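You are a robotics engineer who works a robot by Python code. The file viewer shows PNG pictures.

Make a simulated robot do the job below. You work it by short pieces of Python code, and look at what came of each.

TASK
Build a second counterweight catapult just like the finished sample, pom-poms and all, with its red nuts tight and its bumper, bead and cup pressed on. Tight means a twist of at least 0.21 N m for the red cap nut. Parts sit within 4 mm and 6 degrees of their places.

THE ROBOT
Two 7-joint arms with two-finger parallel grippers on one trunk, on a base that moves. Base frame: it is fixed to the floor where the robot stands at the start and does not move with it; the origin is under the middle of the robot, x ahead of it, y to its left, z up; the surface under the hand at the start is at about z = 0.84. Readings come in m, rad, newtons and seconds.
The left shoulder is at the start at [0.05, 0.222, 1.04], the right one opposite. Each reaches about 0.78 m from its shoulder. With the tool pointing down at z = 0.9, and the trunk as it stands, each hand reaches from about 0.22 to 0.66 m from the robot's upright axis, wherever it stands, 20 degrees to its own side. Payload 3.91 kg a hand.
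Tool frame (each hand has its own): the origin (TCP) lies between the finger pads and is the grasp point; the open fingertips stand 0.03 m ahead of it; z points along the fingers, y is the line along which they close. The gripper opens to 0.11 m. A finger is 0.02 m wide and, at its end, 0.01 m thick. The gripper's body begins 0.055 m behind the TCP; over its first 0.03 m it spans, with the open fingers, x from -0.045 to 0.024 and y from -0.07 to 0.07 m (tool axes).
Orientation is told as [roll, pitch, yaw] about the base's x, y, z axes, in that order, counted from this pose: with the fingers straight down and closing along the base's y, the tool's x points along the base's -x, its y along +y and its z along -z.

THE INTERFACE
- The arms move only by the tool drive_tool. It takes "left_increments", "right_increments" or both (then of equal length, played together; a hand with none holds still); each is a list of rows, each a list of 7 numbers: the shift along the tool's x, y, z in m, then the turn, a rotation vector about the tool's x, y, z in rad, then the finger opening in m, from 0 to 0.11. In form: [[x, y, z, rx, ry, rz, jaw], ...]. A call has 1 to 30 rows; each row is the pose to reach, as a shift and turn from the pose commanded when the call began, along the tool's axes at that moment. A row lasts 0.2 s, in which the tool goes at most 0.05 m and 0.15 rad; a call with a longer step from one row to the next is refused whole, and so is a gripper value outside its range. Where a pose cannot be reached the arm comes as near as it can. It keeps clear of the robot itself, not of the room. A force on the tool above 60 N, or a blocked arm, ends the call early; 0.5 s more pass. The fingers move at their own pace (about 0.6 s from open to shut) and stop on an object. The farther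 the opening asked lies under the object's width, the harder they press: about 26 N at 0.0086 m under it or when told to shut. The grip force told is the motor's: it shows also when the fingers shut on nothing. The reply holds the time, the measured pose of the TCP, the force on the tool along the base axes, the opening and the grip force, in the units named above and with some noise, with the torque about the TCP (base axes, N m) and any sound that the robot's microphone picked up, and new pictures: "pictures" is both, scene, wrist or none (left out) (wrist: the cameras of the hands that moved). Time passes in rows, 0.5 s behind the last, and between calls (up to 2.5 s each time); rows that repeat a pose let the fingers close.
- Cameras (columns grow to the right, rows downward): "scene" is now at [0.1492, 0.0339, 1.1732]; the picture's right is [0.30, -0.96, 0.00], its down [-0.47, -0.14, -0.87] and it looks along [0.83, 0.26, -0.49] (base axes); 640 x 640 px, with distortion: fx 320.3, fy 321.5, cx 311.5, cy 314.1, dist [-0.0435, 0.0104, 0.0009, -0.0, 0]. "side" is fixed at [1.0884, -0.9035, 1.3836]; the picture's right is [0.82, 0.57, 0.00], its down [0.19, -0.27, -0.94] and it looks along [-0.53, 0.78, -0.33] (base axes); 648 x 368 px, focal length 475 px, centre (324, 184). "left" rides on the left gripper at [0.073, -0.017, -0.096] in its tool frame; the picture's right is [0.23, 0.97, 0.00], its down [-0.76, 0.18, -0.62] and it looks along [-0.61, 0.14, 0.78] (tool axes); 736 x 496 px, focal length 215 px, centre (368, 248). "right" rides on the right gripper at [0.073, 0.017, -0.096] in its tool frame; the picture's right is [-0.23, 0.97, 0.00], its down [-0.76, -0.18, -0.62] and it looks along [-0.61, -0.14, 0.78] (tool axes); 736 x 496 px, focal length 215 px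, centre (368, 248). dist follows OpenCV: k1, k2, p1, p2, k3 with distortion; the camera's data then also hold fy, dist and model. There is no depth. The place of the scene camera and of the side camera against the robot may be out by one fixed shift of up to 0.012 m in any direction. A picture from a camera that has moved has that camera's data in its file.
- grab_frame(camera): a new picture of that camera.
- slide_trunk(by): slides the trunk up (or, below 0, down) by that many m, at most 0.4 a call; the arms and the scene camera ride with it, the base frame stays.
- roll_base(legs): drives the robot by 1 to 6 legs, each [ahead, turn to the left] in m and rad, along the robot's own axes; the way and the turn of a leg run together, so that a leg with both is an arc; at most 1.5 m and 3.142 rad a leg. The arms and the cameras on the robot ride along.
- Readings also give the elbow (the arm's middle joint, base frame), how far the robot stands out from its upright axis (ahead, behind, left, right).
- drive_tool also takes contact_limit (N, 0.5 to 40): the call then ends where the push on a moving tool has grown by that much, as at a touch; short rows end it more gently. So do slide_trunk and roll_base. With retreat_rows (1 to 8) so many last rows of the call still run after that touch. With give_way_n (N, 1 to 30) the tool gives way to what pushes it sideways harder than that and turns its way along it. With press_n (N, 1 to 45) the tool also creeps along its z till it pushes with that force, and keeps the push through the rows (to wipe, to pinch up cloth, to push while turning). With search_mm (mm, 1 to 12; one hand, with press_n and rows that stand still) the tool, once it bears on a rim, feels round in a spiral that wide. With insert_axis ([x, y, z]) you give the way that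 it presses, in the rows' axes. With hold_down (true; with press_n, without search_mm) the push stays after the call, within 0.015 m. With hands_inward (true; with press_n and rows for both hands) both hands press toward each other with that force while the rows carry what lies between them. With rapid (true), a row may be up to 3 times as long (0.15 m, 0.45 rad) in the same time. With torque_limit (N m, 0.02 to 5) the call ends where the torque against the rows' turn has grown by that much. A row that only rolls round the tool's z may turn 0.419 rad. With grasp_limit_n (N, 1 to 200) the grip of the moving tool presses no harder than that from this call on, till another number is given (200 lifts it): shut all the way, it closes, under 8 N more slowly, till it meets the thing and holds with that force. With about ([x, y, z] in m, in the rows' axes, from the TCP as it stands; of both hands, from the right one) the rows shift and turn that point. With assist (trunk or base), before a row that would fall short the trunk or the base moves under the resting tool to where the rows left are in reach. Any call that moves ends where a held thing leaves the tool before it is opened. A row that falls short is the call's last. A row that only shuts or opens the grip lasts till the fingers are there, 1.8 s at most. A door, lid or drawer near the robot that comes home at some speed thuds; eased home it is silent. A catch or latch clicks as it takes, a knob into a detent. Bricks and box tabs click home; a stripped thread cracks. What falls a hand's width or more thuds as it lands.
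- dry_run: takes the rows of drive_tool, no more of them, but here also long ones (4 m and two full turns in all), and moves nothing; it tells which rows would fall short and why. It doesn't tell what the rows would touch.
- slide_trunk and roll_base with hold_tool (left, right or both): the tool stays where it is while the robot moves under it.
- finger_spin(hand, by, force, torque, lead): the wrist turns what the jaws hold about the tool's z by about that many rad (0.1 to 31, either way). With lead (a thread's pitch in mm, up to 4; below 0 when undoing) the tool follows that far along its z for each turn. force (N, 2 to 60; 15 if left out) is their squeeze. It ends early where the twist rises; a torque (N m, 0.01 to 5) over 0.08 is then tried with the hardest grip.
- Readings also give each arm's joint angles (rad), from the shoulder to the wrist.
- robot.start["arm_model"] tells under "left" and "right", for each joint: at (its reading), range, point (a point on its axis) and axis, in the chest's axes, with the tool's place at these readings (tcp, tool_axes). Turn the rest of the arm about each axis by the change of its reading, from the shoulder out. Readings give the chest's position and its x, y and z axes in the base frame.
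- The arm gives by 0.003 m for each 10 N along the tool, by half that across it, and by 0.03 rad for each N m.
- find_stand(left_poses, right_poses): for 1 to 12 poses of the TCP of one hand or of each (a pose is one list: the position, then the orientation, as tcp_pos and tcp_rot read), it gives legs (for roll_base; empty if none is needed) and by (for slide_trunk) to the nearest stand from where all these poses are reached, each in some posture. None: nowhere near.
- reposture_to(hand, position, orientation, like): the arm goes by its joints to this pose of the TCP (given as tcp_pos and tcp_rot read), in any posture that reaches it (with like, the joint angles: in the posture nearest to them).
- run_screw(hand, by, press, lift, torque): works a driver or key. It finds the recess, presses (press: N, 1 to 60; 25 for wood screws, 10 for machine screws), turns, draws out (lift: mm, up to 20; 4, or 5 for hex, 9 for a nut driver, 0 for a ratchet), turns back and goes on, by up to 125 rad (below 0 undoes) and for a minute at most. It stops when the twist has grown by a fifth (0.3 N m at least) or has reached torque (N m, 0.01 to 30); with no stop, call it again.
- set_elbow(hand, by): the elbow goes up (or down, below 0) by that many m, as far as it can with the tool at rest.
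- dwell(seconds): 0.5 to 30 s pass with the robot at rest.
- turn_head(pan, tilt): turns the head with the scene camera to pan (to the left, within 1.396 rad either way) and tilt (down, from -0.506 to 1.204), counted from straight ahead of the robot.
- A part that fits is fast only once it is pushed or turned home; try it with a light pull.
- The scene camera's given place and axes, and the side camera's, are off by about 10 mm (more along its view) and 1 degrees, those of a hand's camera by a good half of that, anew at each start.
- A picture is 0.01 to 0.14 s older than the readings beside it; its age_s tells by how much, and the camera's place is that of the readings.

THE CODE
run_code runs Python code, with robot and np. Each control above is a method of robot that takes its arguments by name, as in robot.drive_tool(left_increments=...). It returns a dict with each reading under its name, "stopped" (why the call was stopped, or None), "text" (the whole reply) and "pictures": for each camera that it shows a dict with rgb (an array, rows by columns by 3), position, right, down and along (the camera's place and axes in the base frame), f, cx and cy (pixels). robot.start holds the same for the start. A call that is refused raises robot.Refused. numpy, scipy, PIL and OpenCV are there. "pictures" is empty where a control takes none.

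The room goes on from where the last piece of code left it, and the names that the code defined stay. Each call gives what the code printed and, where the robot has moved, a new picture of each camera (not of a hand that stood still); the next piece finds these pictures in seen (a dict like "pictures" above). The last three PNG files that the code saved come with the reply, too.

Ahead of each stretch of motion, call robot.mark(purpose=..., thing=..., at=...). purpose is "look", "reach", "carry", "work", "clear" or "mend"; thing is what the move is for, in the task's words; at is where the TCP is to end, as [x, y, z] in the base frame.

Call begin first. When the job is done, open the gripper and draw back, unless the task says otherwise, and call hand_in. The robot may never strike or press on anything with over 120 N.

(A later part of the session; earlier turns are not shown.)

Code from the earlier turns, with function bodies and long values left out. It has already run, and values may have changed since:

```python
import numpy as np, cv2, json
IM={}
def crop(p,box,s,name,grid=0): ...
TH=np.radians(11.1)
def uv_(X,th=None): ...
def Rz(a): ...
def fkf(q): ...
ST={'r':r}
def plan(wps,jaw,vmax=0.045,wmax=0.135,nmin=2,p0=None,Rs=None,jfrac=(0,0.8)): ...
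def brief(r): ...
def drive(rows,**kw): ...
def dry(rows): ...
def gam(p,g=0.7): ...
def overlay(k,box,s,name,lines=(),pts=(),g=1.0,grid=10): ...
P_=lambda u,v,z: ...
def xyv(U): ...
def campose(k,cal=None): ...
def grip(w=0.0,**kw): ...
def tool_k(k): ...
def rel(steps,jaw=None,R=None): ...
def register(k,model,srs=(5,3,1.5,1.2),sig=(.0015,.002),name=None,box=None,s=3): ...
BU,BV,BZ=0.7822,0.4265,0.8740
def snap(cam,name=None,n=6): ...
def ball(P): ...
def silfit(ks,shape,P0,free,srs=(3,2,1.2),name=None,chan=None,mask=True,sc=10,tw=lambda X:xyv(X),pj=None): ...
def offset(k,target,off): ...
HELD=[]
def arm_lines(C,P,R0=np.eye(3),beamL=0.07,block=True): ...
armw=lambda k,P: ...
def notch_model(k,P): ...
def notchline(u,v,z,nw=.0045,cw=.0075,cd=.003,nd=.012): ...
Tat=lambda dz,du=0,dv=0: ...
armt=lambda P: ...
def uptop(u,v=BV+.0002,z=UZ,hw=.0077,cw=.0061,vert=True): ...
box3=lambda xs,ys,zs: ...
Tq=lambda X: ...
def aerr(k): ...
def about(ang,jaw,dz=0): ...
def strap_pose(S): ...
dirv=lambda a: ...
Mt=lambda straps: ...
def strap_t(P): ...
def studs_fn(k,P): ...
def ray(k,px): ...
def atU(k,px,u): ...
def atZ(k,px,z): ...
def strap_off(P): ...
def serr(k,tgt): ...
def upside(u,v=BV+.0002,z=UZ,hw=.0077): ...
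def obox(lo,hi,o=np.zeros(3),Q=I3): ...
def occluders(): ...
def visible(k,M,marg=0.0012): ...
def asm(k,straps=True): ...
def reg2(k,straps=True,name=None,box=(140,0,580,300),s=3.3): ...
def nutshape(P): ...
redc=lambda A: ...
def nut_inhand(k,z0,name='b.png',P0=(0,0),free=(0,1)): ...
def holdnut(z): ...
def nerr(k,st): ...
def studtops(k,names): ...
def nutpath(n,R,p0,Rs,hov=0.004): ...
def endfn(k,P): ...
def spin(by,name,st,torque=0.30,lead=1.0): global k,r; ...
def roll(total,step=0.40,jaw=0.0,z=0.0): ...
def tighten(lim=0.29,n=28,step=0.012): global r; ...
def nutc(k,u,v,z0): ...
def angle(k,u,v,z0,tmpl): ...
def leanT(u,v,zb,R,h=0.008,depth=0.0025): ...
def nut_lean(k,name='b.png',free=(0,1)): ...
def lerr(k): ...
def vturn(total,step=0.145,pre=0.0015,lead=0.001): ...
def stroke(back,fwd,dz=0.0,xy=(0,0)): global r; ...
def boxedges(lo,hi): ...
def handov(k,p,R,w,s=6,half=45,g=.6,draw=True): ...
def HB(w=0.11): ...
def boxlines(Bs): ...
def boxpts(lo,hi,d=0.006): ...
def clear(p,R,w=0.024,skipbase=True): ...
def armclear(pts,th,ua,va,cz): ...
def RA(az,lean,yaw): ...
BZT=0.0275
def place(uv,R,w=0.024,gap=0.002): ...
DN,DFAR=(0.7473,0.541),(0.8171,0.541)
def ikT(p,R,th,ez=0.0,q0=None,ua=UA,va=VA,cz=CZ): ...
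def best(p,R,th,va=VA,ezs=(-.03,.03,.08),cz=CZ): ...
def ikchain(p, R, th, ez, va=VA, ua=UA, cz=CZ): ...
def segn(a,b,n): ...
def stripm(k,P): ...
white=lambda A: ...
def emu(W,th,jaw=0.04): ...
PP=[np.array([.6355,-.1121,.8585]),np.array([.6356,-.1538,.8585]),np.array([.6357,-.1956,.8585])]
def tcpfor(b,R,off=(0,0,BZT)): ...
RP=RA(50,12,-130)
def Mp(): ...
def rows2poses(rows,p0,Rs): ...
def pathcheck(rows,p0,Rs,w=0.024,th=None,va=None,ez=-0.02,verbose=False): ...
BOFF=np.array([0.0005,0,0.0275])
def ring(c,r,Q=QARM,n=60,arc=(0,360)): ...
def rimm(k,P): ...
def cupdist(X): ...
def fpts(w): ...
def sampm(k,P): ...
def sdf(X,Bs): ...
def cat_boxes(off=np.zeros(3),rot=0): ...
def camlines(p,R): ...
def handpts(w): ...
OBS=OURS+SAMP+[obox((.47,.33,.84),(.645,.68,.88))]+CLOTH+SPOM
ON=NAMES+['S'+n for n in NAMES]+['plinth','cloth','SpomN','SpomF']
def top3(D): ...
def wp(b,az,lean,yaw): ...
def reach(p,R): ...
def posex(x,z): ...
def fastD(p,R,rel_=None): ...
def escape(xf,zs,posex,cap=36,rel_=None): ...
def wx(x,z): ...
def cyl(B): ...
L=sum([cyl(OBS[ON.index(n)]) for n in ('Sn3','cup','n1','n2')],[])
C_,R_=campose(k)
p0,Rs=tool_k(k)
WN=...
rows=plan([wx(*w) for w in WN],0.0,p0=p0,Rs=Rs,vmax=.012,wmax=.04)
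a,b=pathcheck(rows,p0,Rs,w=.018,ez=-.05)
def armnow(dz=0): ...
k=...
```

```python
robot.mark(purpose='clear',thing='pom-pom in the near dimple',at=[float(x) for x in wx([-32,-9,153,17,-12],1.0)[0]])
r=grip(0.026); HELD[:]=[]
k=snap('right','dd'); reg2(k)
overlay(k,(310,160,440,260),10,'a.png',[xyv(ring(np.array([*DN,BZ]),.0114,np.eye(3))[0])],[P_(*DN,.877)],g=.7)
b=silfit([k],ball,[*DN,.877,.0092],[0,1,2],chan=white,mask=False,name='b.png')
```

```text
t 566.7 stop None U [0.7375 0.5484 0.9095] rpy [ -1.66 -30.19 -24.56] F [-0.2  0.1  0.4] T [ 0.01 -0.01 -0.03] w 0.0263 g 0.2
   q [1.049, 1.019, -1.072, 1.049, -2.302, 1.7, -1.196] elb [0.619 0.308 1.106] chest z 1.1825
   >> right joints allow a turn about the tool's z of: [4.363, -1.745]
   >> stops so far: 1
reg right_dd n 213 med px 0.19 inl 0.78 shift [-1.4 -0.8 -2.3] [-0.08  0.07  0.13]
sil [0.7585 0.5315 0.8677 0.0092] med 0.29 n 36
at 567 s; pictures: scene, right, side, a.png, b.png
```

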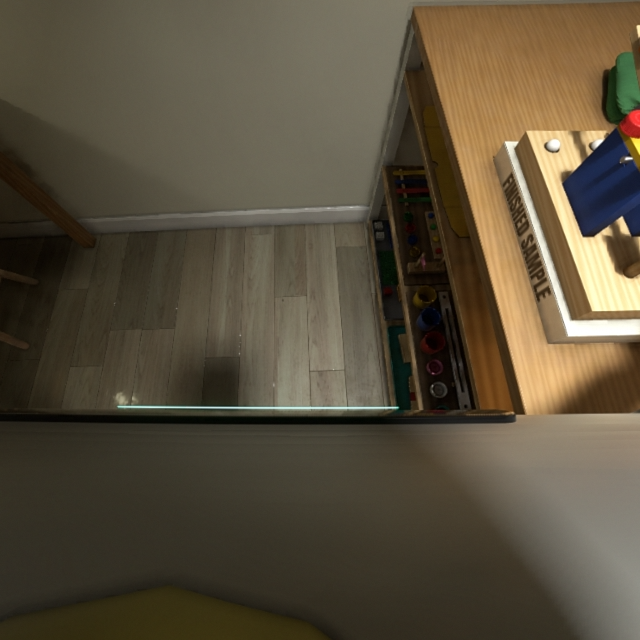

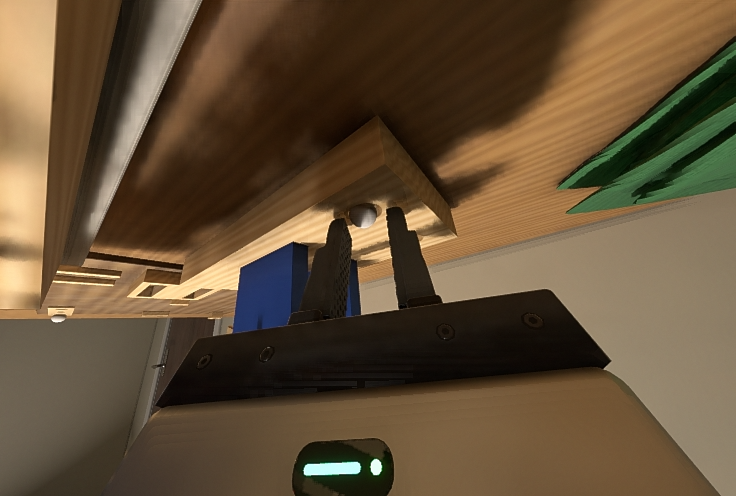

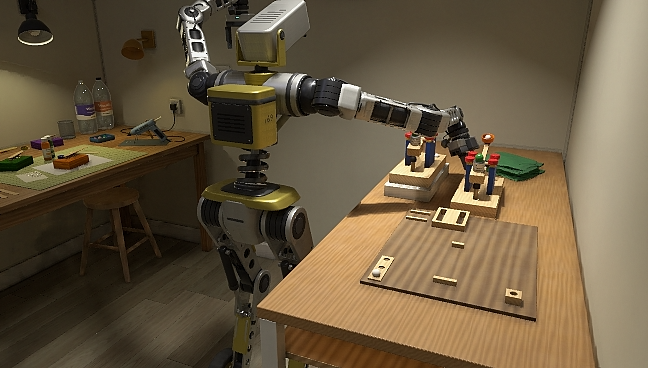

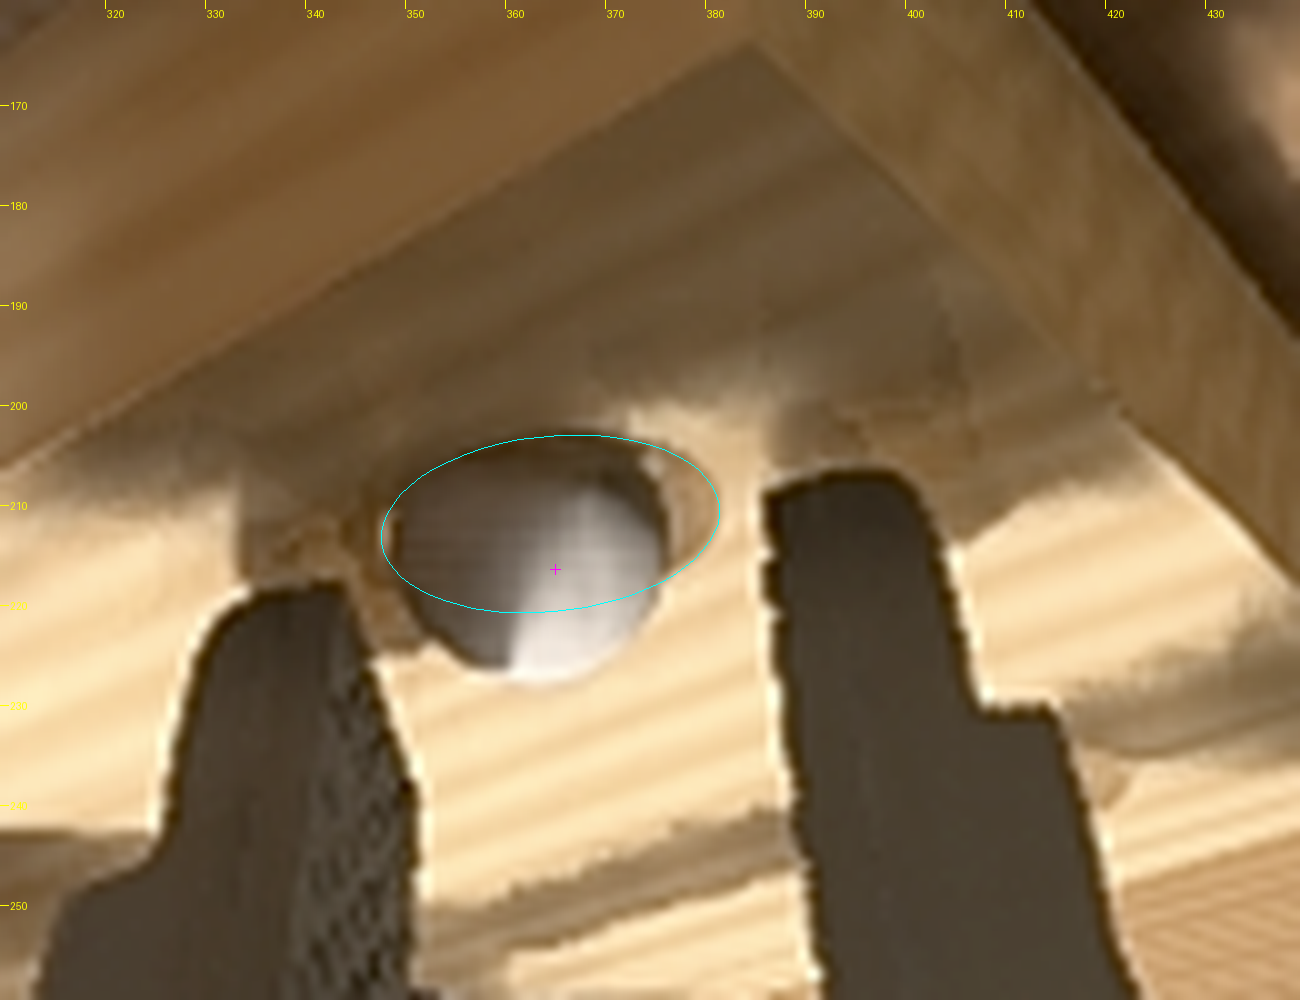

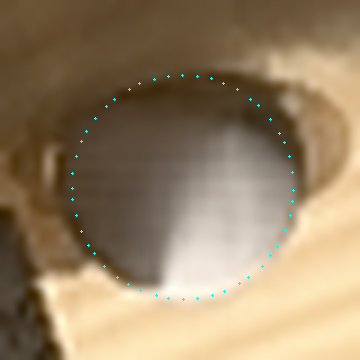

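```python
p0,Rs=tool_k(k)
Wup=[wx([-3.5,1.2,152,30.3,-25],.897),wx([-7,1.5,152,30.3,-24],.918),wx([-6,.7,152,29,-24],.935),wx([-8,-1,153,26,-23],.950),wx([-17,-4,153,20,-18],.970),wx([-33,-9,153,17,-14],.997)]
rows1=plan(Wup,0.026,p0=p0,Rs=Rs,vmax=.014,wmax=.045)
a,b=pathcheck(rows1,p0,Rs,w=.026,ez=-.075); d=dry(rows1)
if a>.0125 and 'every row is in reach' in d['text']:
    r=drive(rows1)
    k=snap('right','de'); reg2(k,name='a.png',box=(200,80,520,330),s=5); offset(k,[DN[0]-.033,DN[1]-.009,.997],BOFF)
    print(silfit([k,'right_dd'],ball,[*DN,.876,.0092],[0,1,2],chan=white,mask=False,name='b.png'))
```

```text
hand (np.float64(0.014), 'Scup', 3) arm (np.float64(0.0183), 'Sbead', 0) rows 13
dry: 13 every row is in reach
t 569.6 stop None U [0.7086 0.5353 1.0244] rpy [ -3.61 -16.44 -13.62] F [ 0.4  0.4 -0.5] T [0.05 0.02 0.03] w 0.0263 g 0.0
   q [1.199, 1.178, -0.946, 1.281, -2.068, 1.915, -1.398] elb [0.64  0.278 1.15 ] chest z 1.1825
   >> right joints allow a turn about the tool's z of: [4.363, -1.571]
   >> stops so far: 1
reg right_de n 290 med px 0.29 inl 0.74 shift [-0.4  0.5 -1.3] [-0.1  -0.   -0.13]
offset mm [ 1.   0.6 -0. ] rpy [ -3.69 -16.55 -13.66]
sil [0.7477 0.5392 0.8727 0.0092] med 0.38 n 68
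[0.7477 0.5392 0.8727 0.0092]
at 570 s; pictures: scene, right, side, a.png, b.png
```

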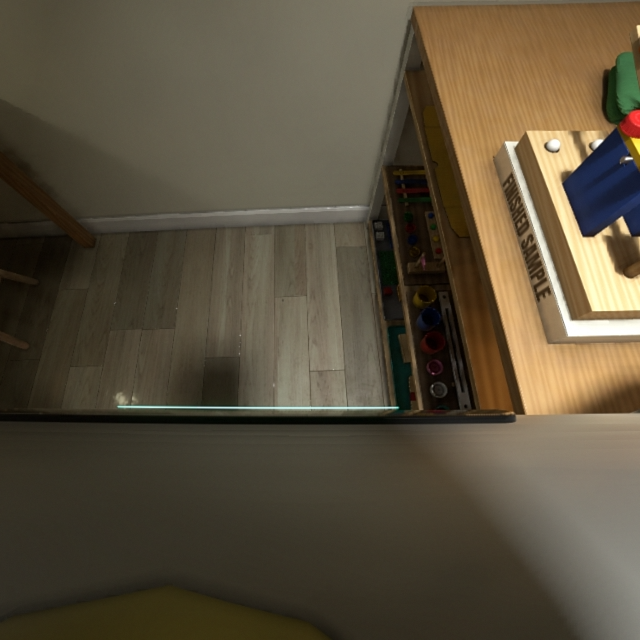

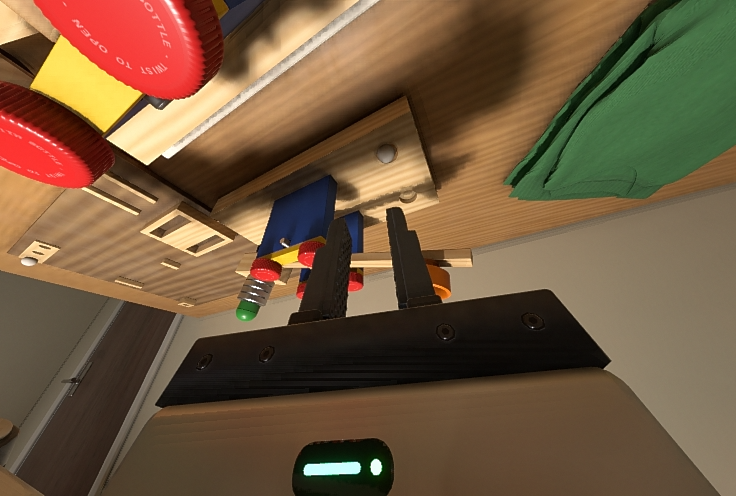

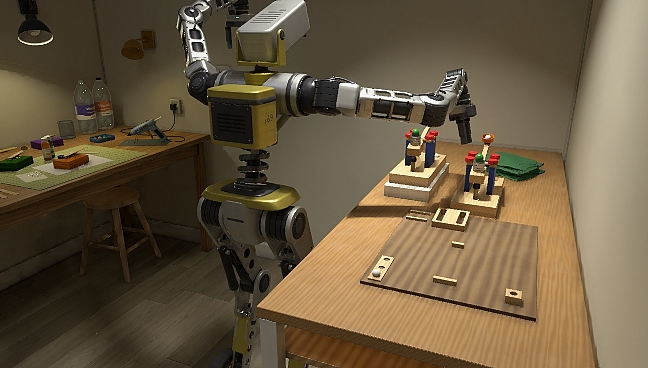

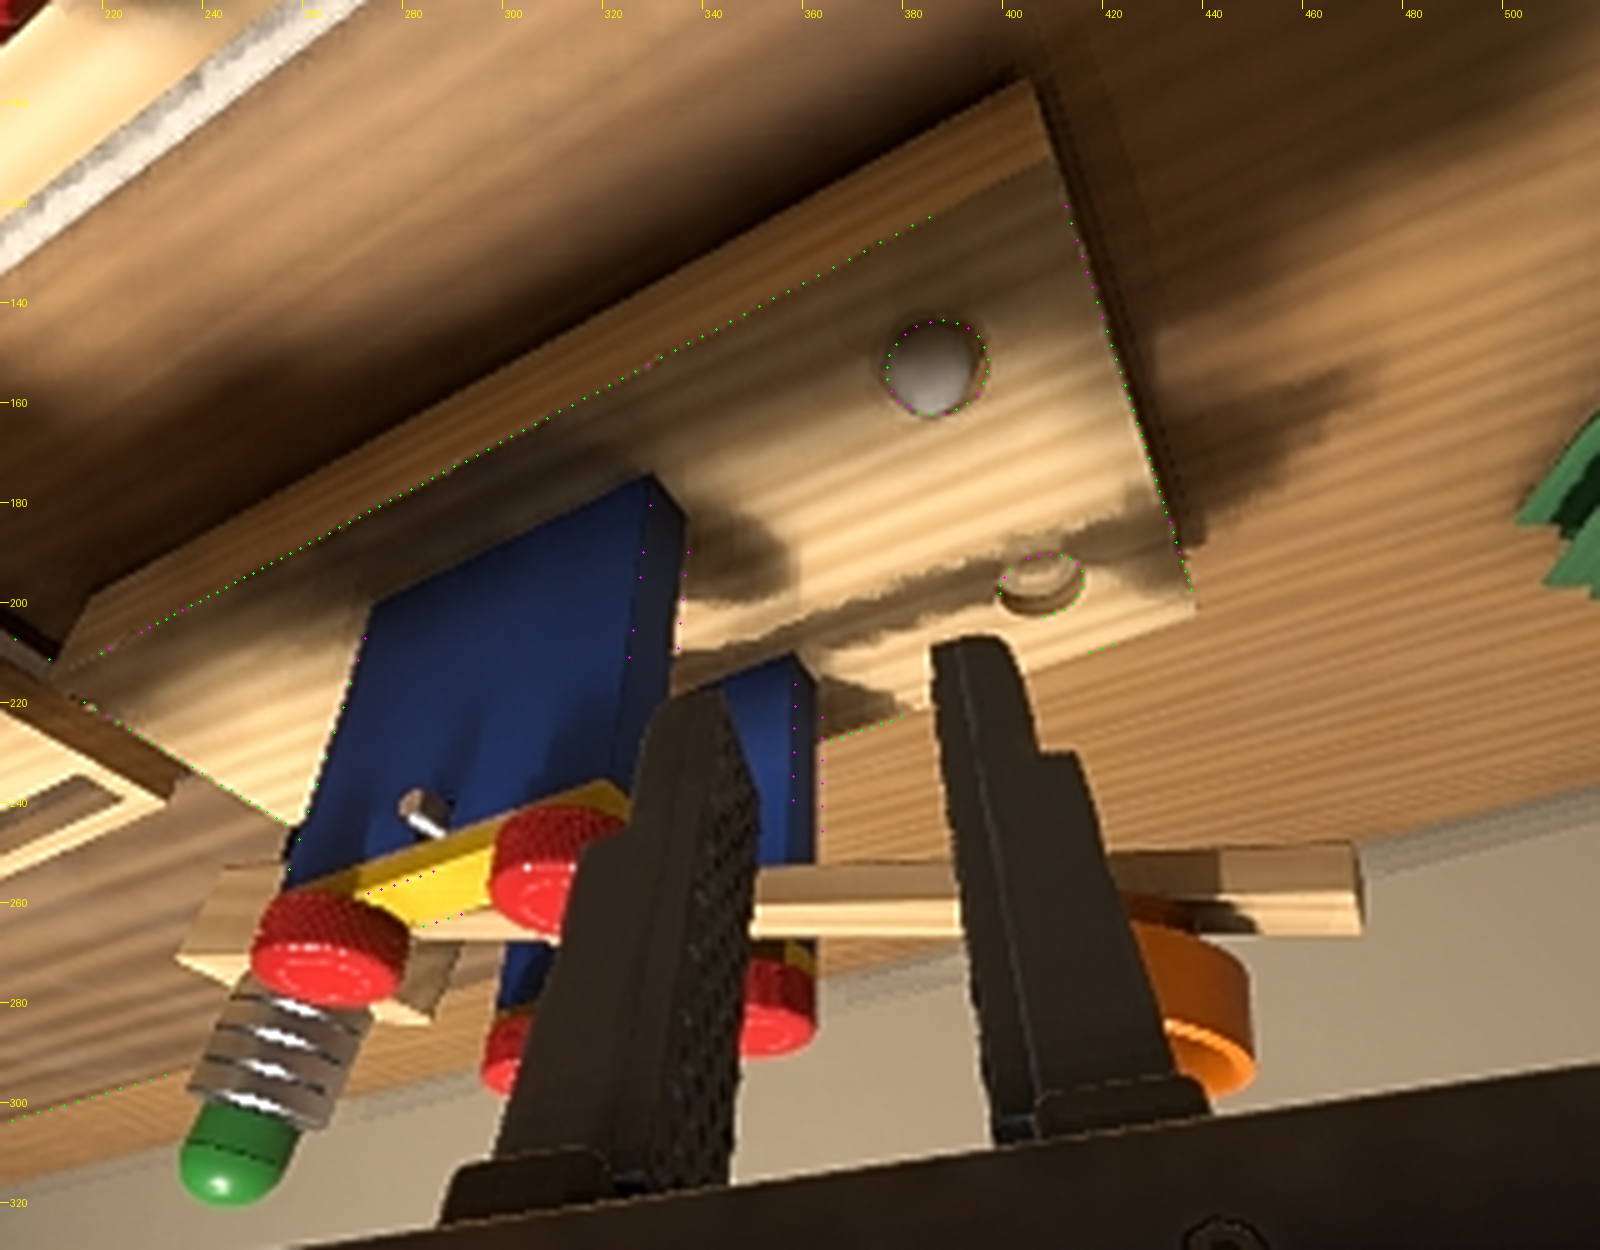

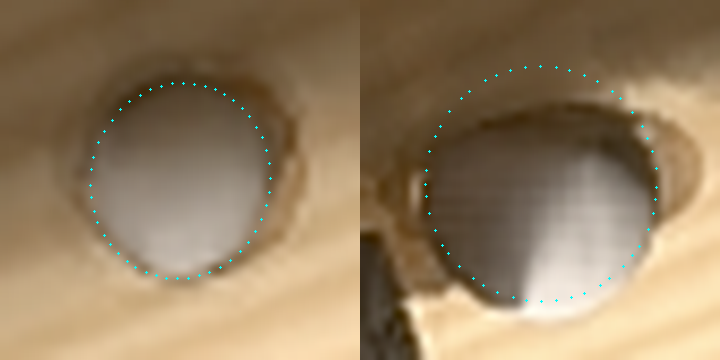

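```python
G3=np.array([.6395,-.1920,.8858])
robot.mark(purpose='reach',thing='pom-pom',at=[float(x) for x in xyv(G3)])
p0,Rs=tool_k(k)
DT=np.radians(-33); x,y,h=ST['r']['robot x, y, heading']; ax_=uv_([x,y,0])
pt=Rz(-DT)@(G3+[.004,.012,.085]-ax_)+ax_; Rt=Rz(-DT)@RP; print(pt)
W=[wx([-42,-24,153,16,-14],1.035),wp((.698,.41,1.045),146,14,-32),wp((.703,.28,1.01),118,12,-66),(xyv(pt),Rt)]
rows=plan(W,0.031,p0=p0,Rs=Rs,vmax=.042,jfrac=(.4,.9))
a,b=pathcheck(rows,p0,Rs,w=.031,ez=-.04); d=dry(rows)
if a>.025 and b>.03 and 'every row is in reach' in d['text']:
    r=drive(rows)
    r=robot.roll_base(legs=[[0,float(DT)]]); ST['r']=r; brief(r)
    x,y,h=r['robot x, y, heading']; print(uv_([x,y,0]),np.degrees(h-TH))
    k=snap('right','df'); register(k,Mp(),sig=(.002,.003),name='a.png',box=(100,0,636,330),s=3)
    b=silfit([k],ball,[*PP[2],.009],[0,1],chan=white,name='c.png'); offset(k,b[:3],np.array([0,0,BZT]))
```

```text
[0.7251 0.1386 0.9708]
hand (np.float64(0.0321), 'cup', 0) arm (np.float64(0.0866), 'Sbead', 0) rows 15
dry: 15 every row is in reach
t 573.0 stop None U [0.7245 0.1375 0.9715] rpy [  0.   -11.63 -97.22] F [-0.1 -0.2 -0.8] T [ 0.04  0.01 -0.02] w 0.031 g 0.0
   q [1.241, 2.436, -1.625, 1.95, -1.513, 1.417, -0.401] elb [ 0.57  -0.046  1.252] chest z 1.1834
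   >> right joints allow a turn about the tool's z of: [3.316, -2.618]
   >> stops so far: 1
t 575.1 stop None U [ 0.6457 -0.1754  0.9715] rpy [   0.06  -11.63 -129.59] F [0.3 0.1 0.1] T [ 0.05 -0.02  0.02] w 0.031 g 0.2
   q [1.241, 2.433, -1.625, 1.948, -1.513, 1.417, -0.401] elb [ 0.417 -0.248  1.251] chest z 1.1834
   >> stops so far: 1
[0.1463 0.1212 0.    ] 55.592287353227825
reg right_df n 72 med px 0.19 inl 0.94 shift [2.3 3.  2.2] [-0.11 -0.03 -0.22]
sil [ 0.6368 -0.1951  0.8585  0.009 ] med 0.26 n 46
offset mm [ 7.  18.2 89.9] rpy [  -0.04  -11.78 -129.68]
at 575 s; pictures: scene, right, left, side, a.png, c.png
```

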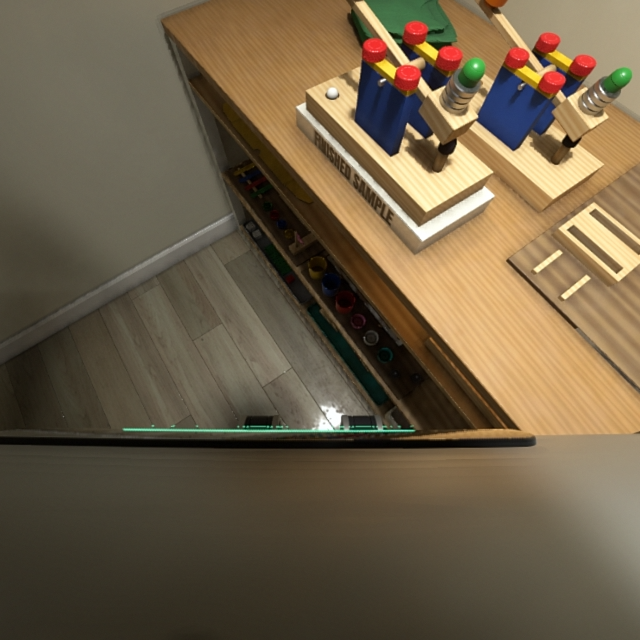

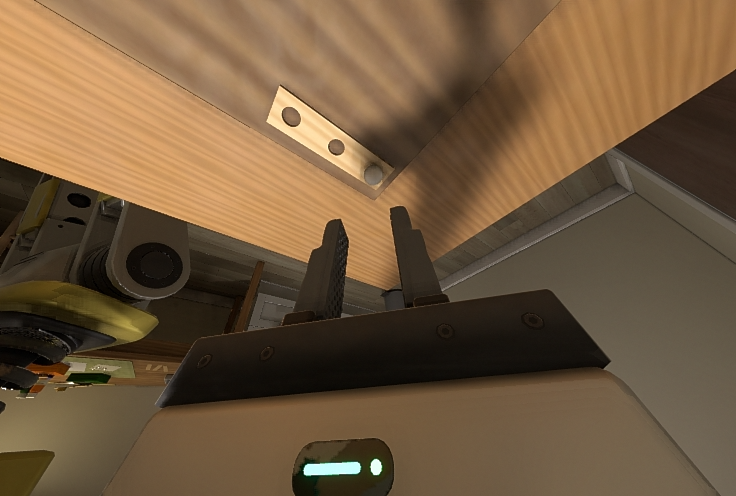

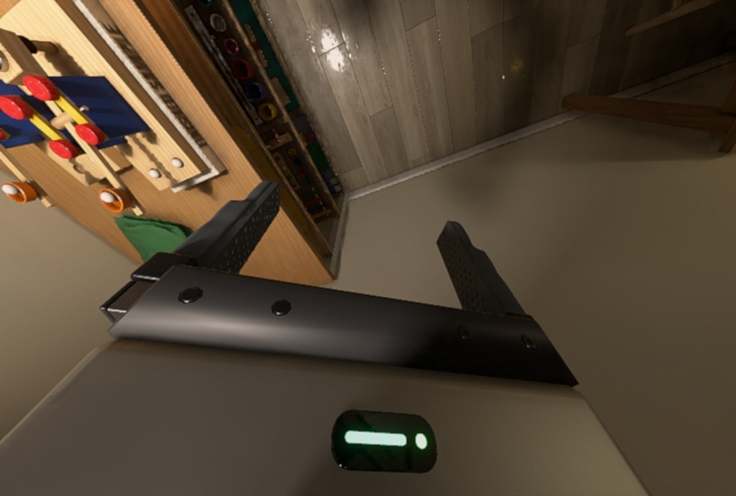

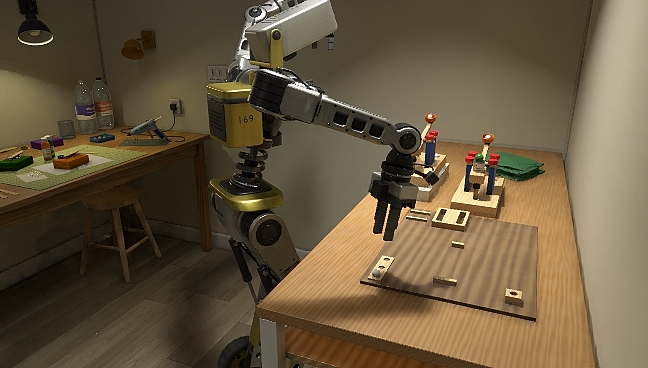

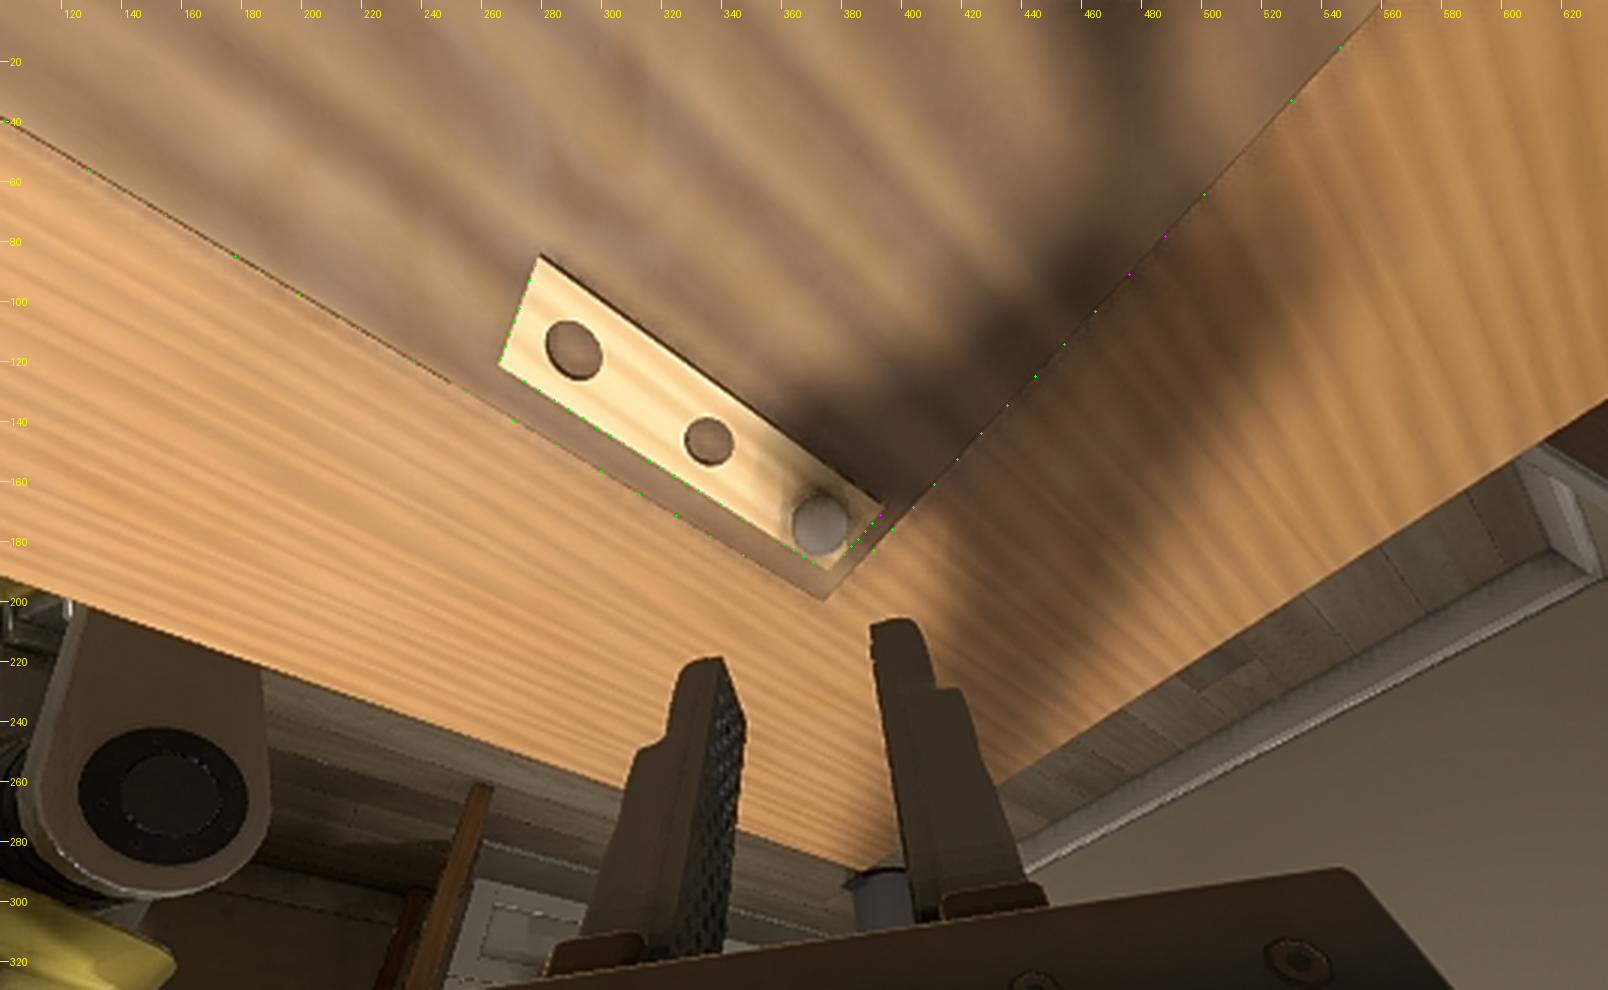

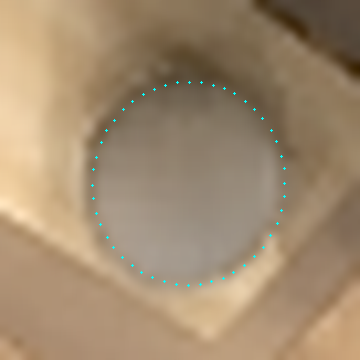

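```python
Rk=tool_k(k)[1]
r=drive(rel([(-.0015,-.004,-.008),(-.0045,-.012,-.028),(-.0063,-.0165,-.050),(-.0067,-.0175,-.066),(-.0067,-.0175,-.075),(-.0067,-.0175,-.079)],R=Rk))
k=snap('right','dg'); register(k,Mp(),sig=(.002,.003))
b=silfit([k],ball,[*PP[2],.009],[0,1],chan=white); d=offset(k,b[:3],np.array([0,0,BZT])); print(uv_(r['right_tcp_pos'])-G3)
crop(gam(IM[k],.6),(300,170,460,280),8,'a.png',10)
```

```text
t 576.7 stop None U [ 0.6385 -0.1918  0.8918] rpy [   0.    -11.75 -129.59] F [-0.5 -0.1 -0.6] T [ 0.02 -0.02  0.  ] w 0.031 g 0.1
   q [1.302, 2.365, -1.902, 1.874, -1.623, 1.208, -0.4] elb [ 0.432 -0.248  1.23 ] chest z 1.1812
   >> right joints allow a turn about the tool's z of: [3.316, -2.618]
   >> stops so far: 1
reg right_dg n 45 med px 0.2 inl 0.93 shift [-0.1  0.8 -1.2] [-0.09  0.04 -0.08]
sil [ 0.6364 -0.1945  0.8585  0.009 ] med 0.25 n 40
offset mm [-0.9 -1.2  7.1] rpy [   0.    -11.75 -129.67]
[-0.001   0.0002  0.006 ]
at 577 s; pictures: scene, right, side, a.png
```

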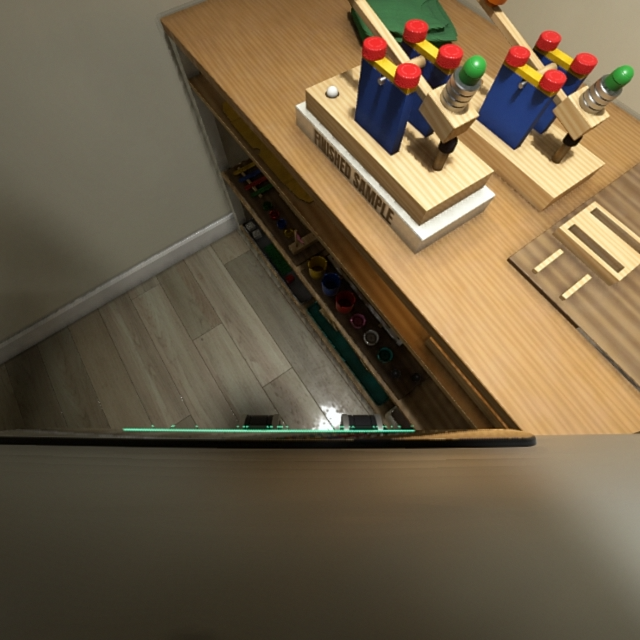

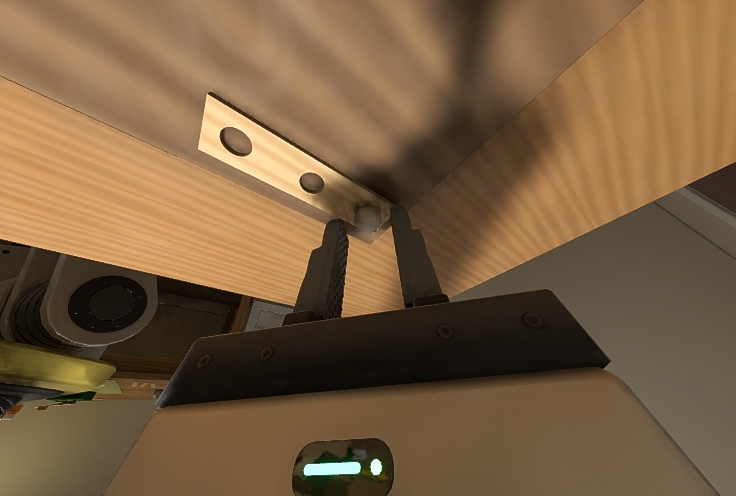

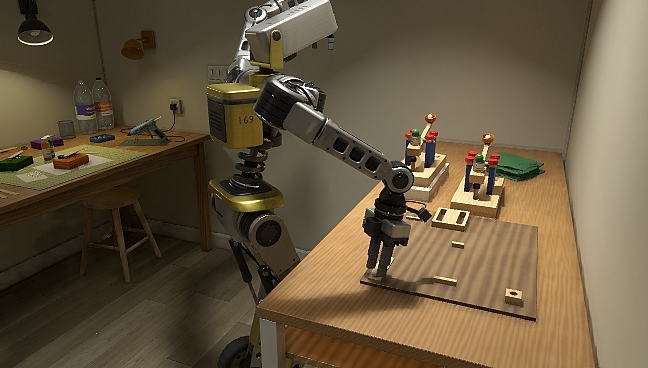

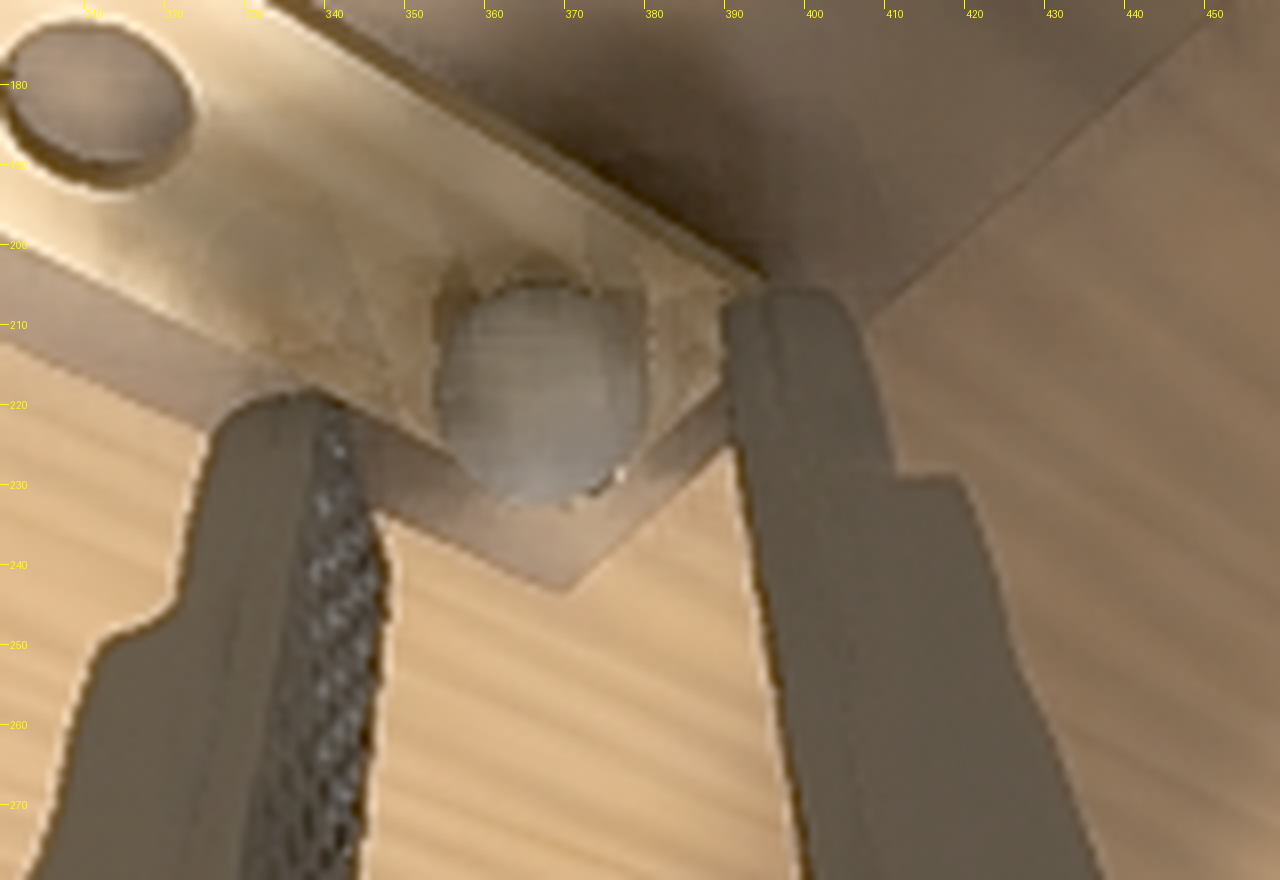

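```python
Rk=tool_k(k)[1]
r=drive(rel([(.0004,.0004,-.003),(.0007,.0007,-.005),(.0007,.0007,-.0058)],R=Rk),contact_limit=3)
z=r['right_tcp_pos'][2]
if r['stopped'] is None and z<.8872:
    r=grip(0.0,grasp_limit_n=3)
k=snap('right','dh'); register(k,Mp(),sig=(.002,.003))
b=silfit([k],ball,[*PP[2],.009],[0,1],chan=white,mask=False); d=offset(k,b[:3],np.array([0,0,BZT]))
crop(gam(IM[k],.6),(300,170,460,280),8,'a.png',10)
```

```text
t 577.6 stop None U [ 0.6384 -0.1916  0.8878] rpy [   0.11  -11.63 -129.64] F [-0.2  0.  -0.2] T [-0.01 -0.01  0.02] w 0.031 g 0.0
   q [1.306, 2.358, -1.916, 1.871, -1.628, 1.196, -0.394] elb [ 0.436 -0.25   1.228] chest z 1.1812
   >> right joints allow a turn about the tool's z of: [3.316, -2.618]
   >> stops so far: 1
reg right_dh n 42 med px 0.17 inl 0.98 shift [ 0.6  1.  -1.4] [-0.08  0.04 -0.06]
sil [ 0.6359 -0.1951  0.8585  0.009 ] med 0.41 n 32
offset mm [-0.7 -1.   2.2] rpy [   0.05  -11.87 -129.59]
at 578 s; pictures: scene, right, side, a.png
```

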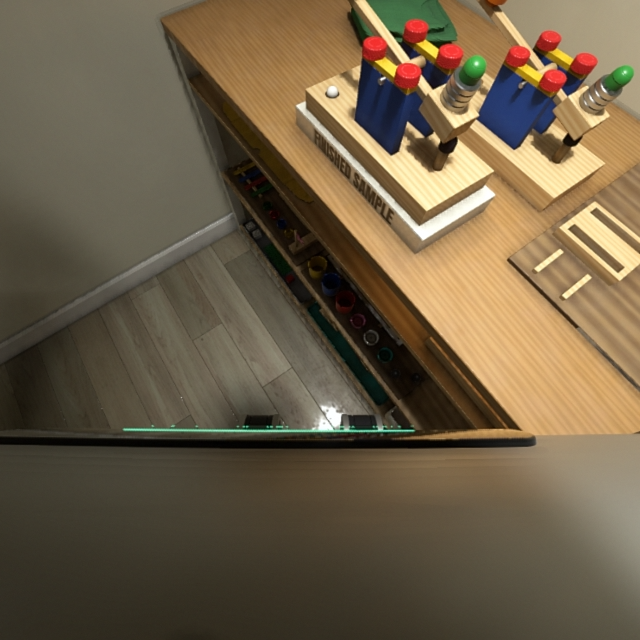

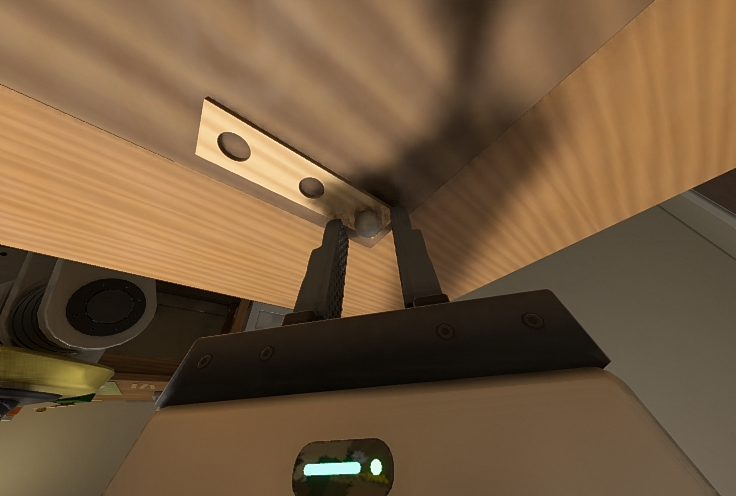

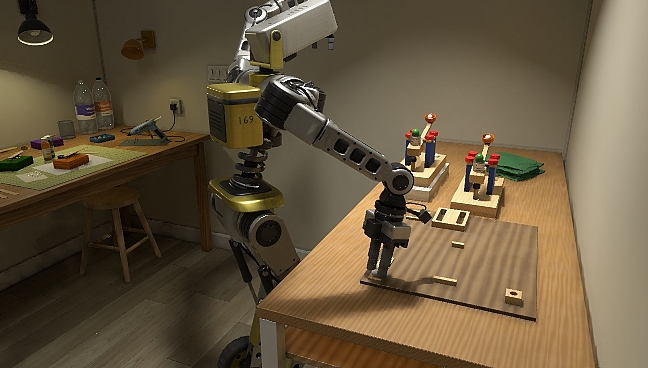

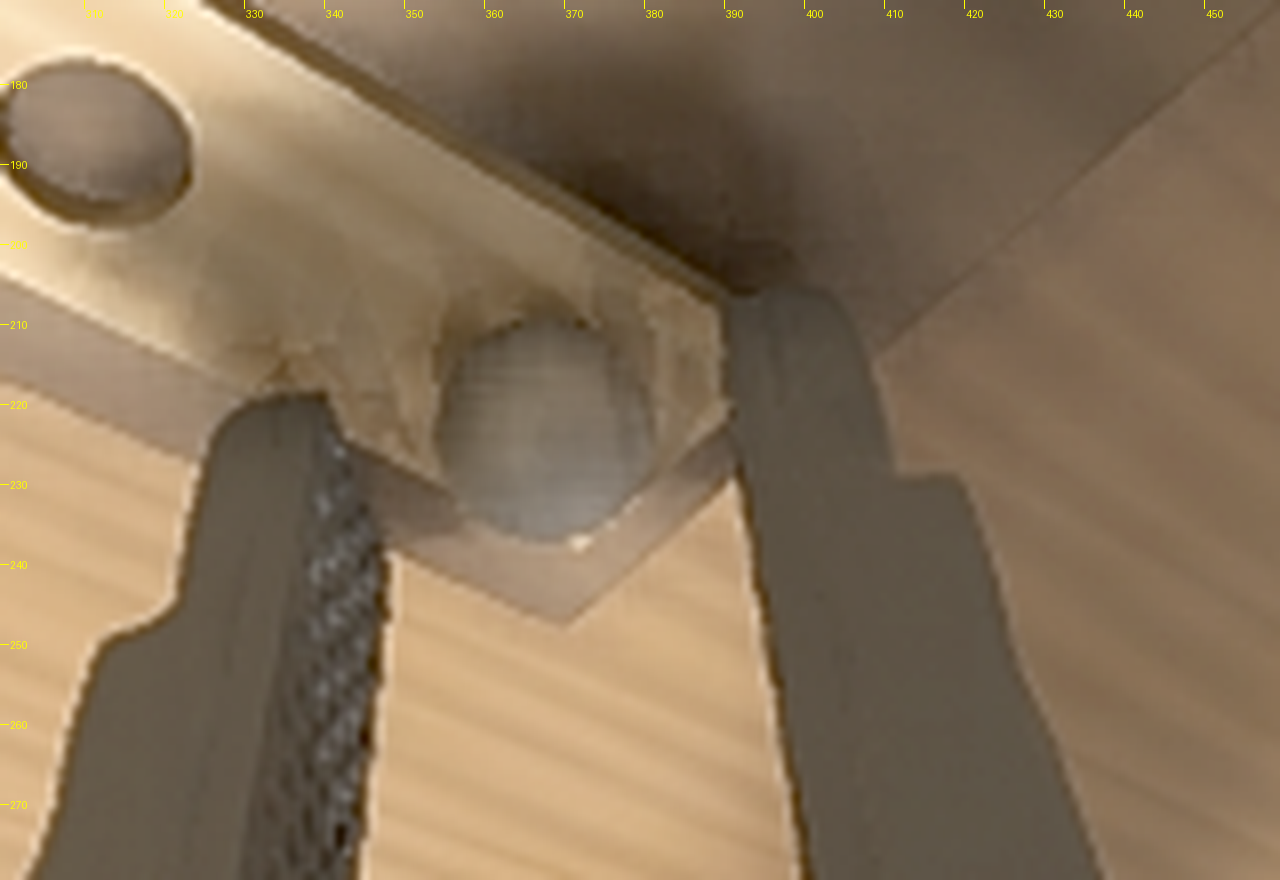

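```python
Rk=tool_k(k)[1]
rows=rel([(.0002,.0002,-.0017)],R=Rk); rows+=[rows[-1][:6]+[0.0]]
r=drive(rows,grasp_limit_n=3)
k=snap('right','di'); register(k,Mp(),sig=(.002,.003))
b=silfit([k],ball,[*PP[2],.009],[0,1],chan=white,mask=False); d=offset(k,b[:3],np.array([0,0,BZT]))
crop(gam(IM[k],.6),(300,170,460,280),8,'a.png',10)
# room ahead for the drive: wall and bench, from the scene picture
kc=snap('scene','di',4)
for px in [(236,231),(120,295),(5,362),(165,19),(228,168),(427,340),(520,430)]:
    print(px,np.round(uv_(atZ(kc,px,0.0)),3),np.round(uv_(atZ(kc,px,0.84)),3))
print(ST['r']['stands out'],np.round(uv_(ST['r']['left_tcp_pos']),3),np.round(uv_(ST['r']['left_elbow']),3))
```

```text
t 579.1 stop None U [ 0.6388 -0.1924  0.8866] rpy [   0.23  -11.63 -129.53] F [-0.1 -0.8 -0.2] T [-0.04  0.01 -0.01] w 0.0183 g 4.2
   q [1.306, 2.354, -1.92, 1.869, -1.63, 1.192, -0.393] elb [ 0.436 -0.247  1.227] chest z 1.1812
   >> right joints allow a turn about the tool's z of: [3.316, -2.618]
   >> stops so far: 1
reg right_di n 40 med px 0.1 inl 0.93 shift [ 0.4  1.5 -1.6] [-0.06  0.01 -0.09]
sil [ 0.6369 -0.194   0.8585  0.009 ] med 0.35 n 36
offset mm [-0.8 -1.3  1. ] rpy [   0.07  -11.74 -129.58]
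(236, 231) [0.066 1.208 0.   ] [0.19  0.509 0.84 ]
(120, 295) [-0.645  1.341  0.   ] [-0.047  0.554  0.84 ]
(5, 362) [-1.226  1.428  0.   ] [-0.241  0.583  0.84 ]
(165, 19) [0.931 3.95  0.   ] [0.479 1.424 0.84 ]
(228, 168) [0.31  1.695 0.   ] [0.271 0.672 0.84 ]
(427, 340) [ 0.432 -0.089  0.   ] [0.312 0.076 0.84 ]
(520, 430) [ 0.436 -0.647  0.   ] [ 0.313 -0.11   0.84 ]
[0.501, 0.293, 0.456, 0.643] [0.11  0.694 1.313] [-0.064  0.497  1.386]
at 579 s; pictures: scene, right, side, a.png
```

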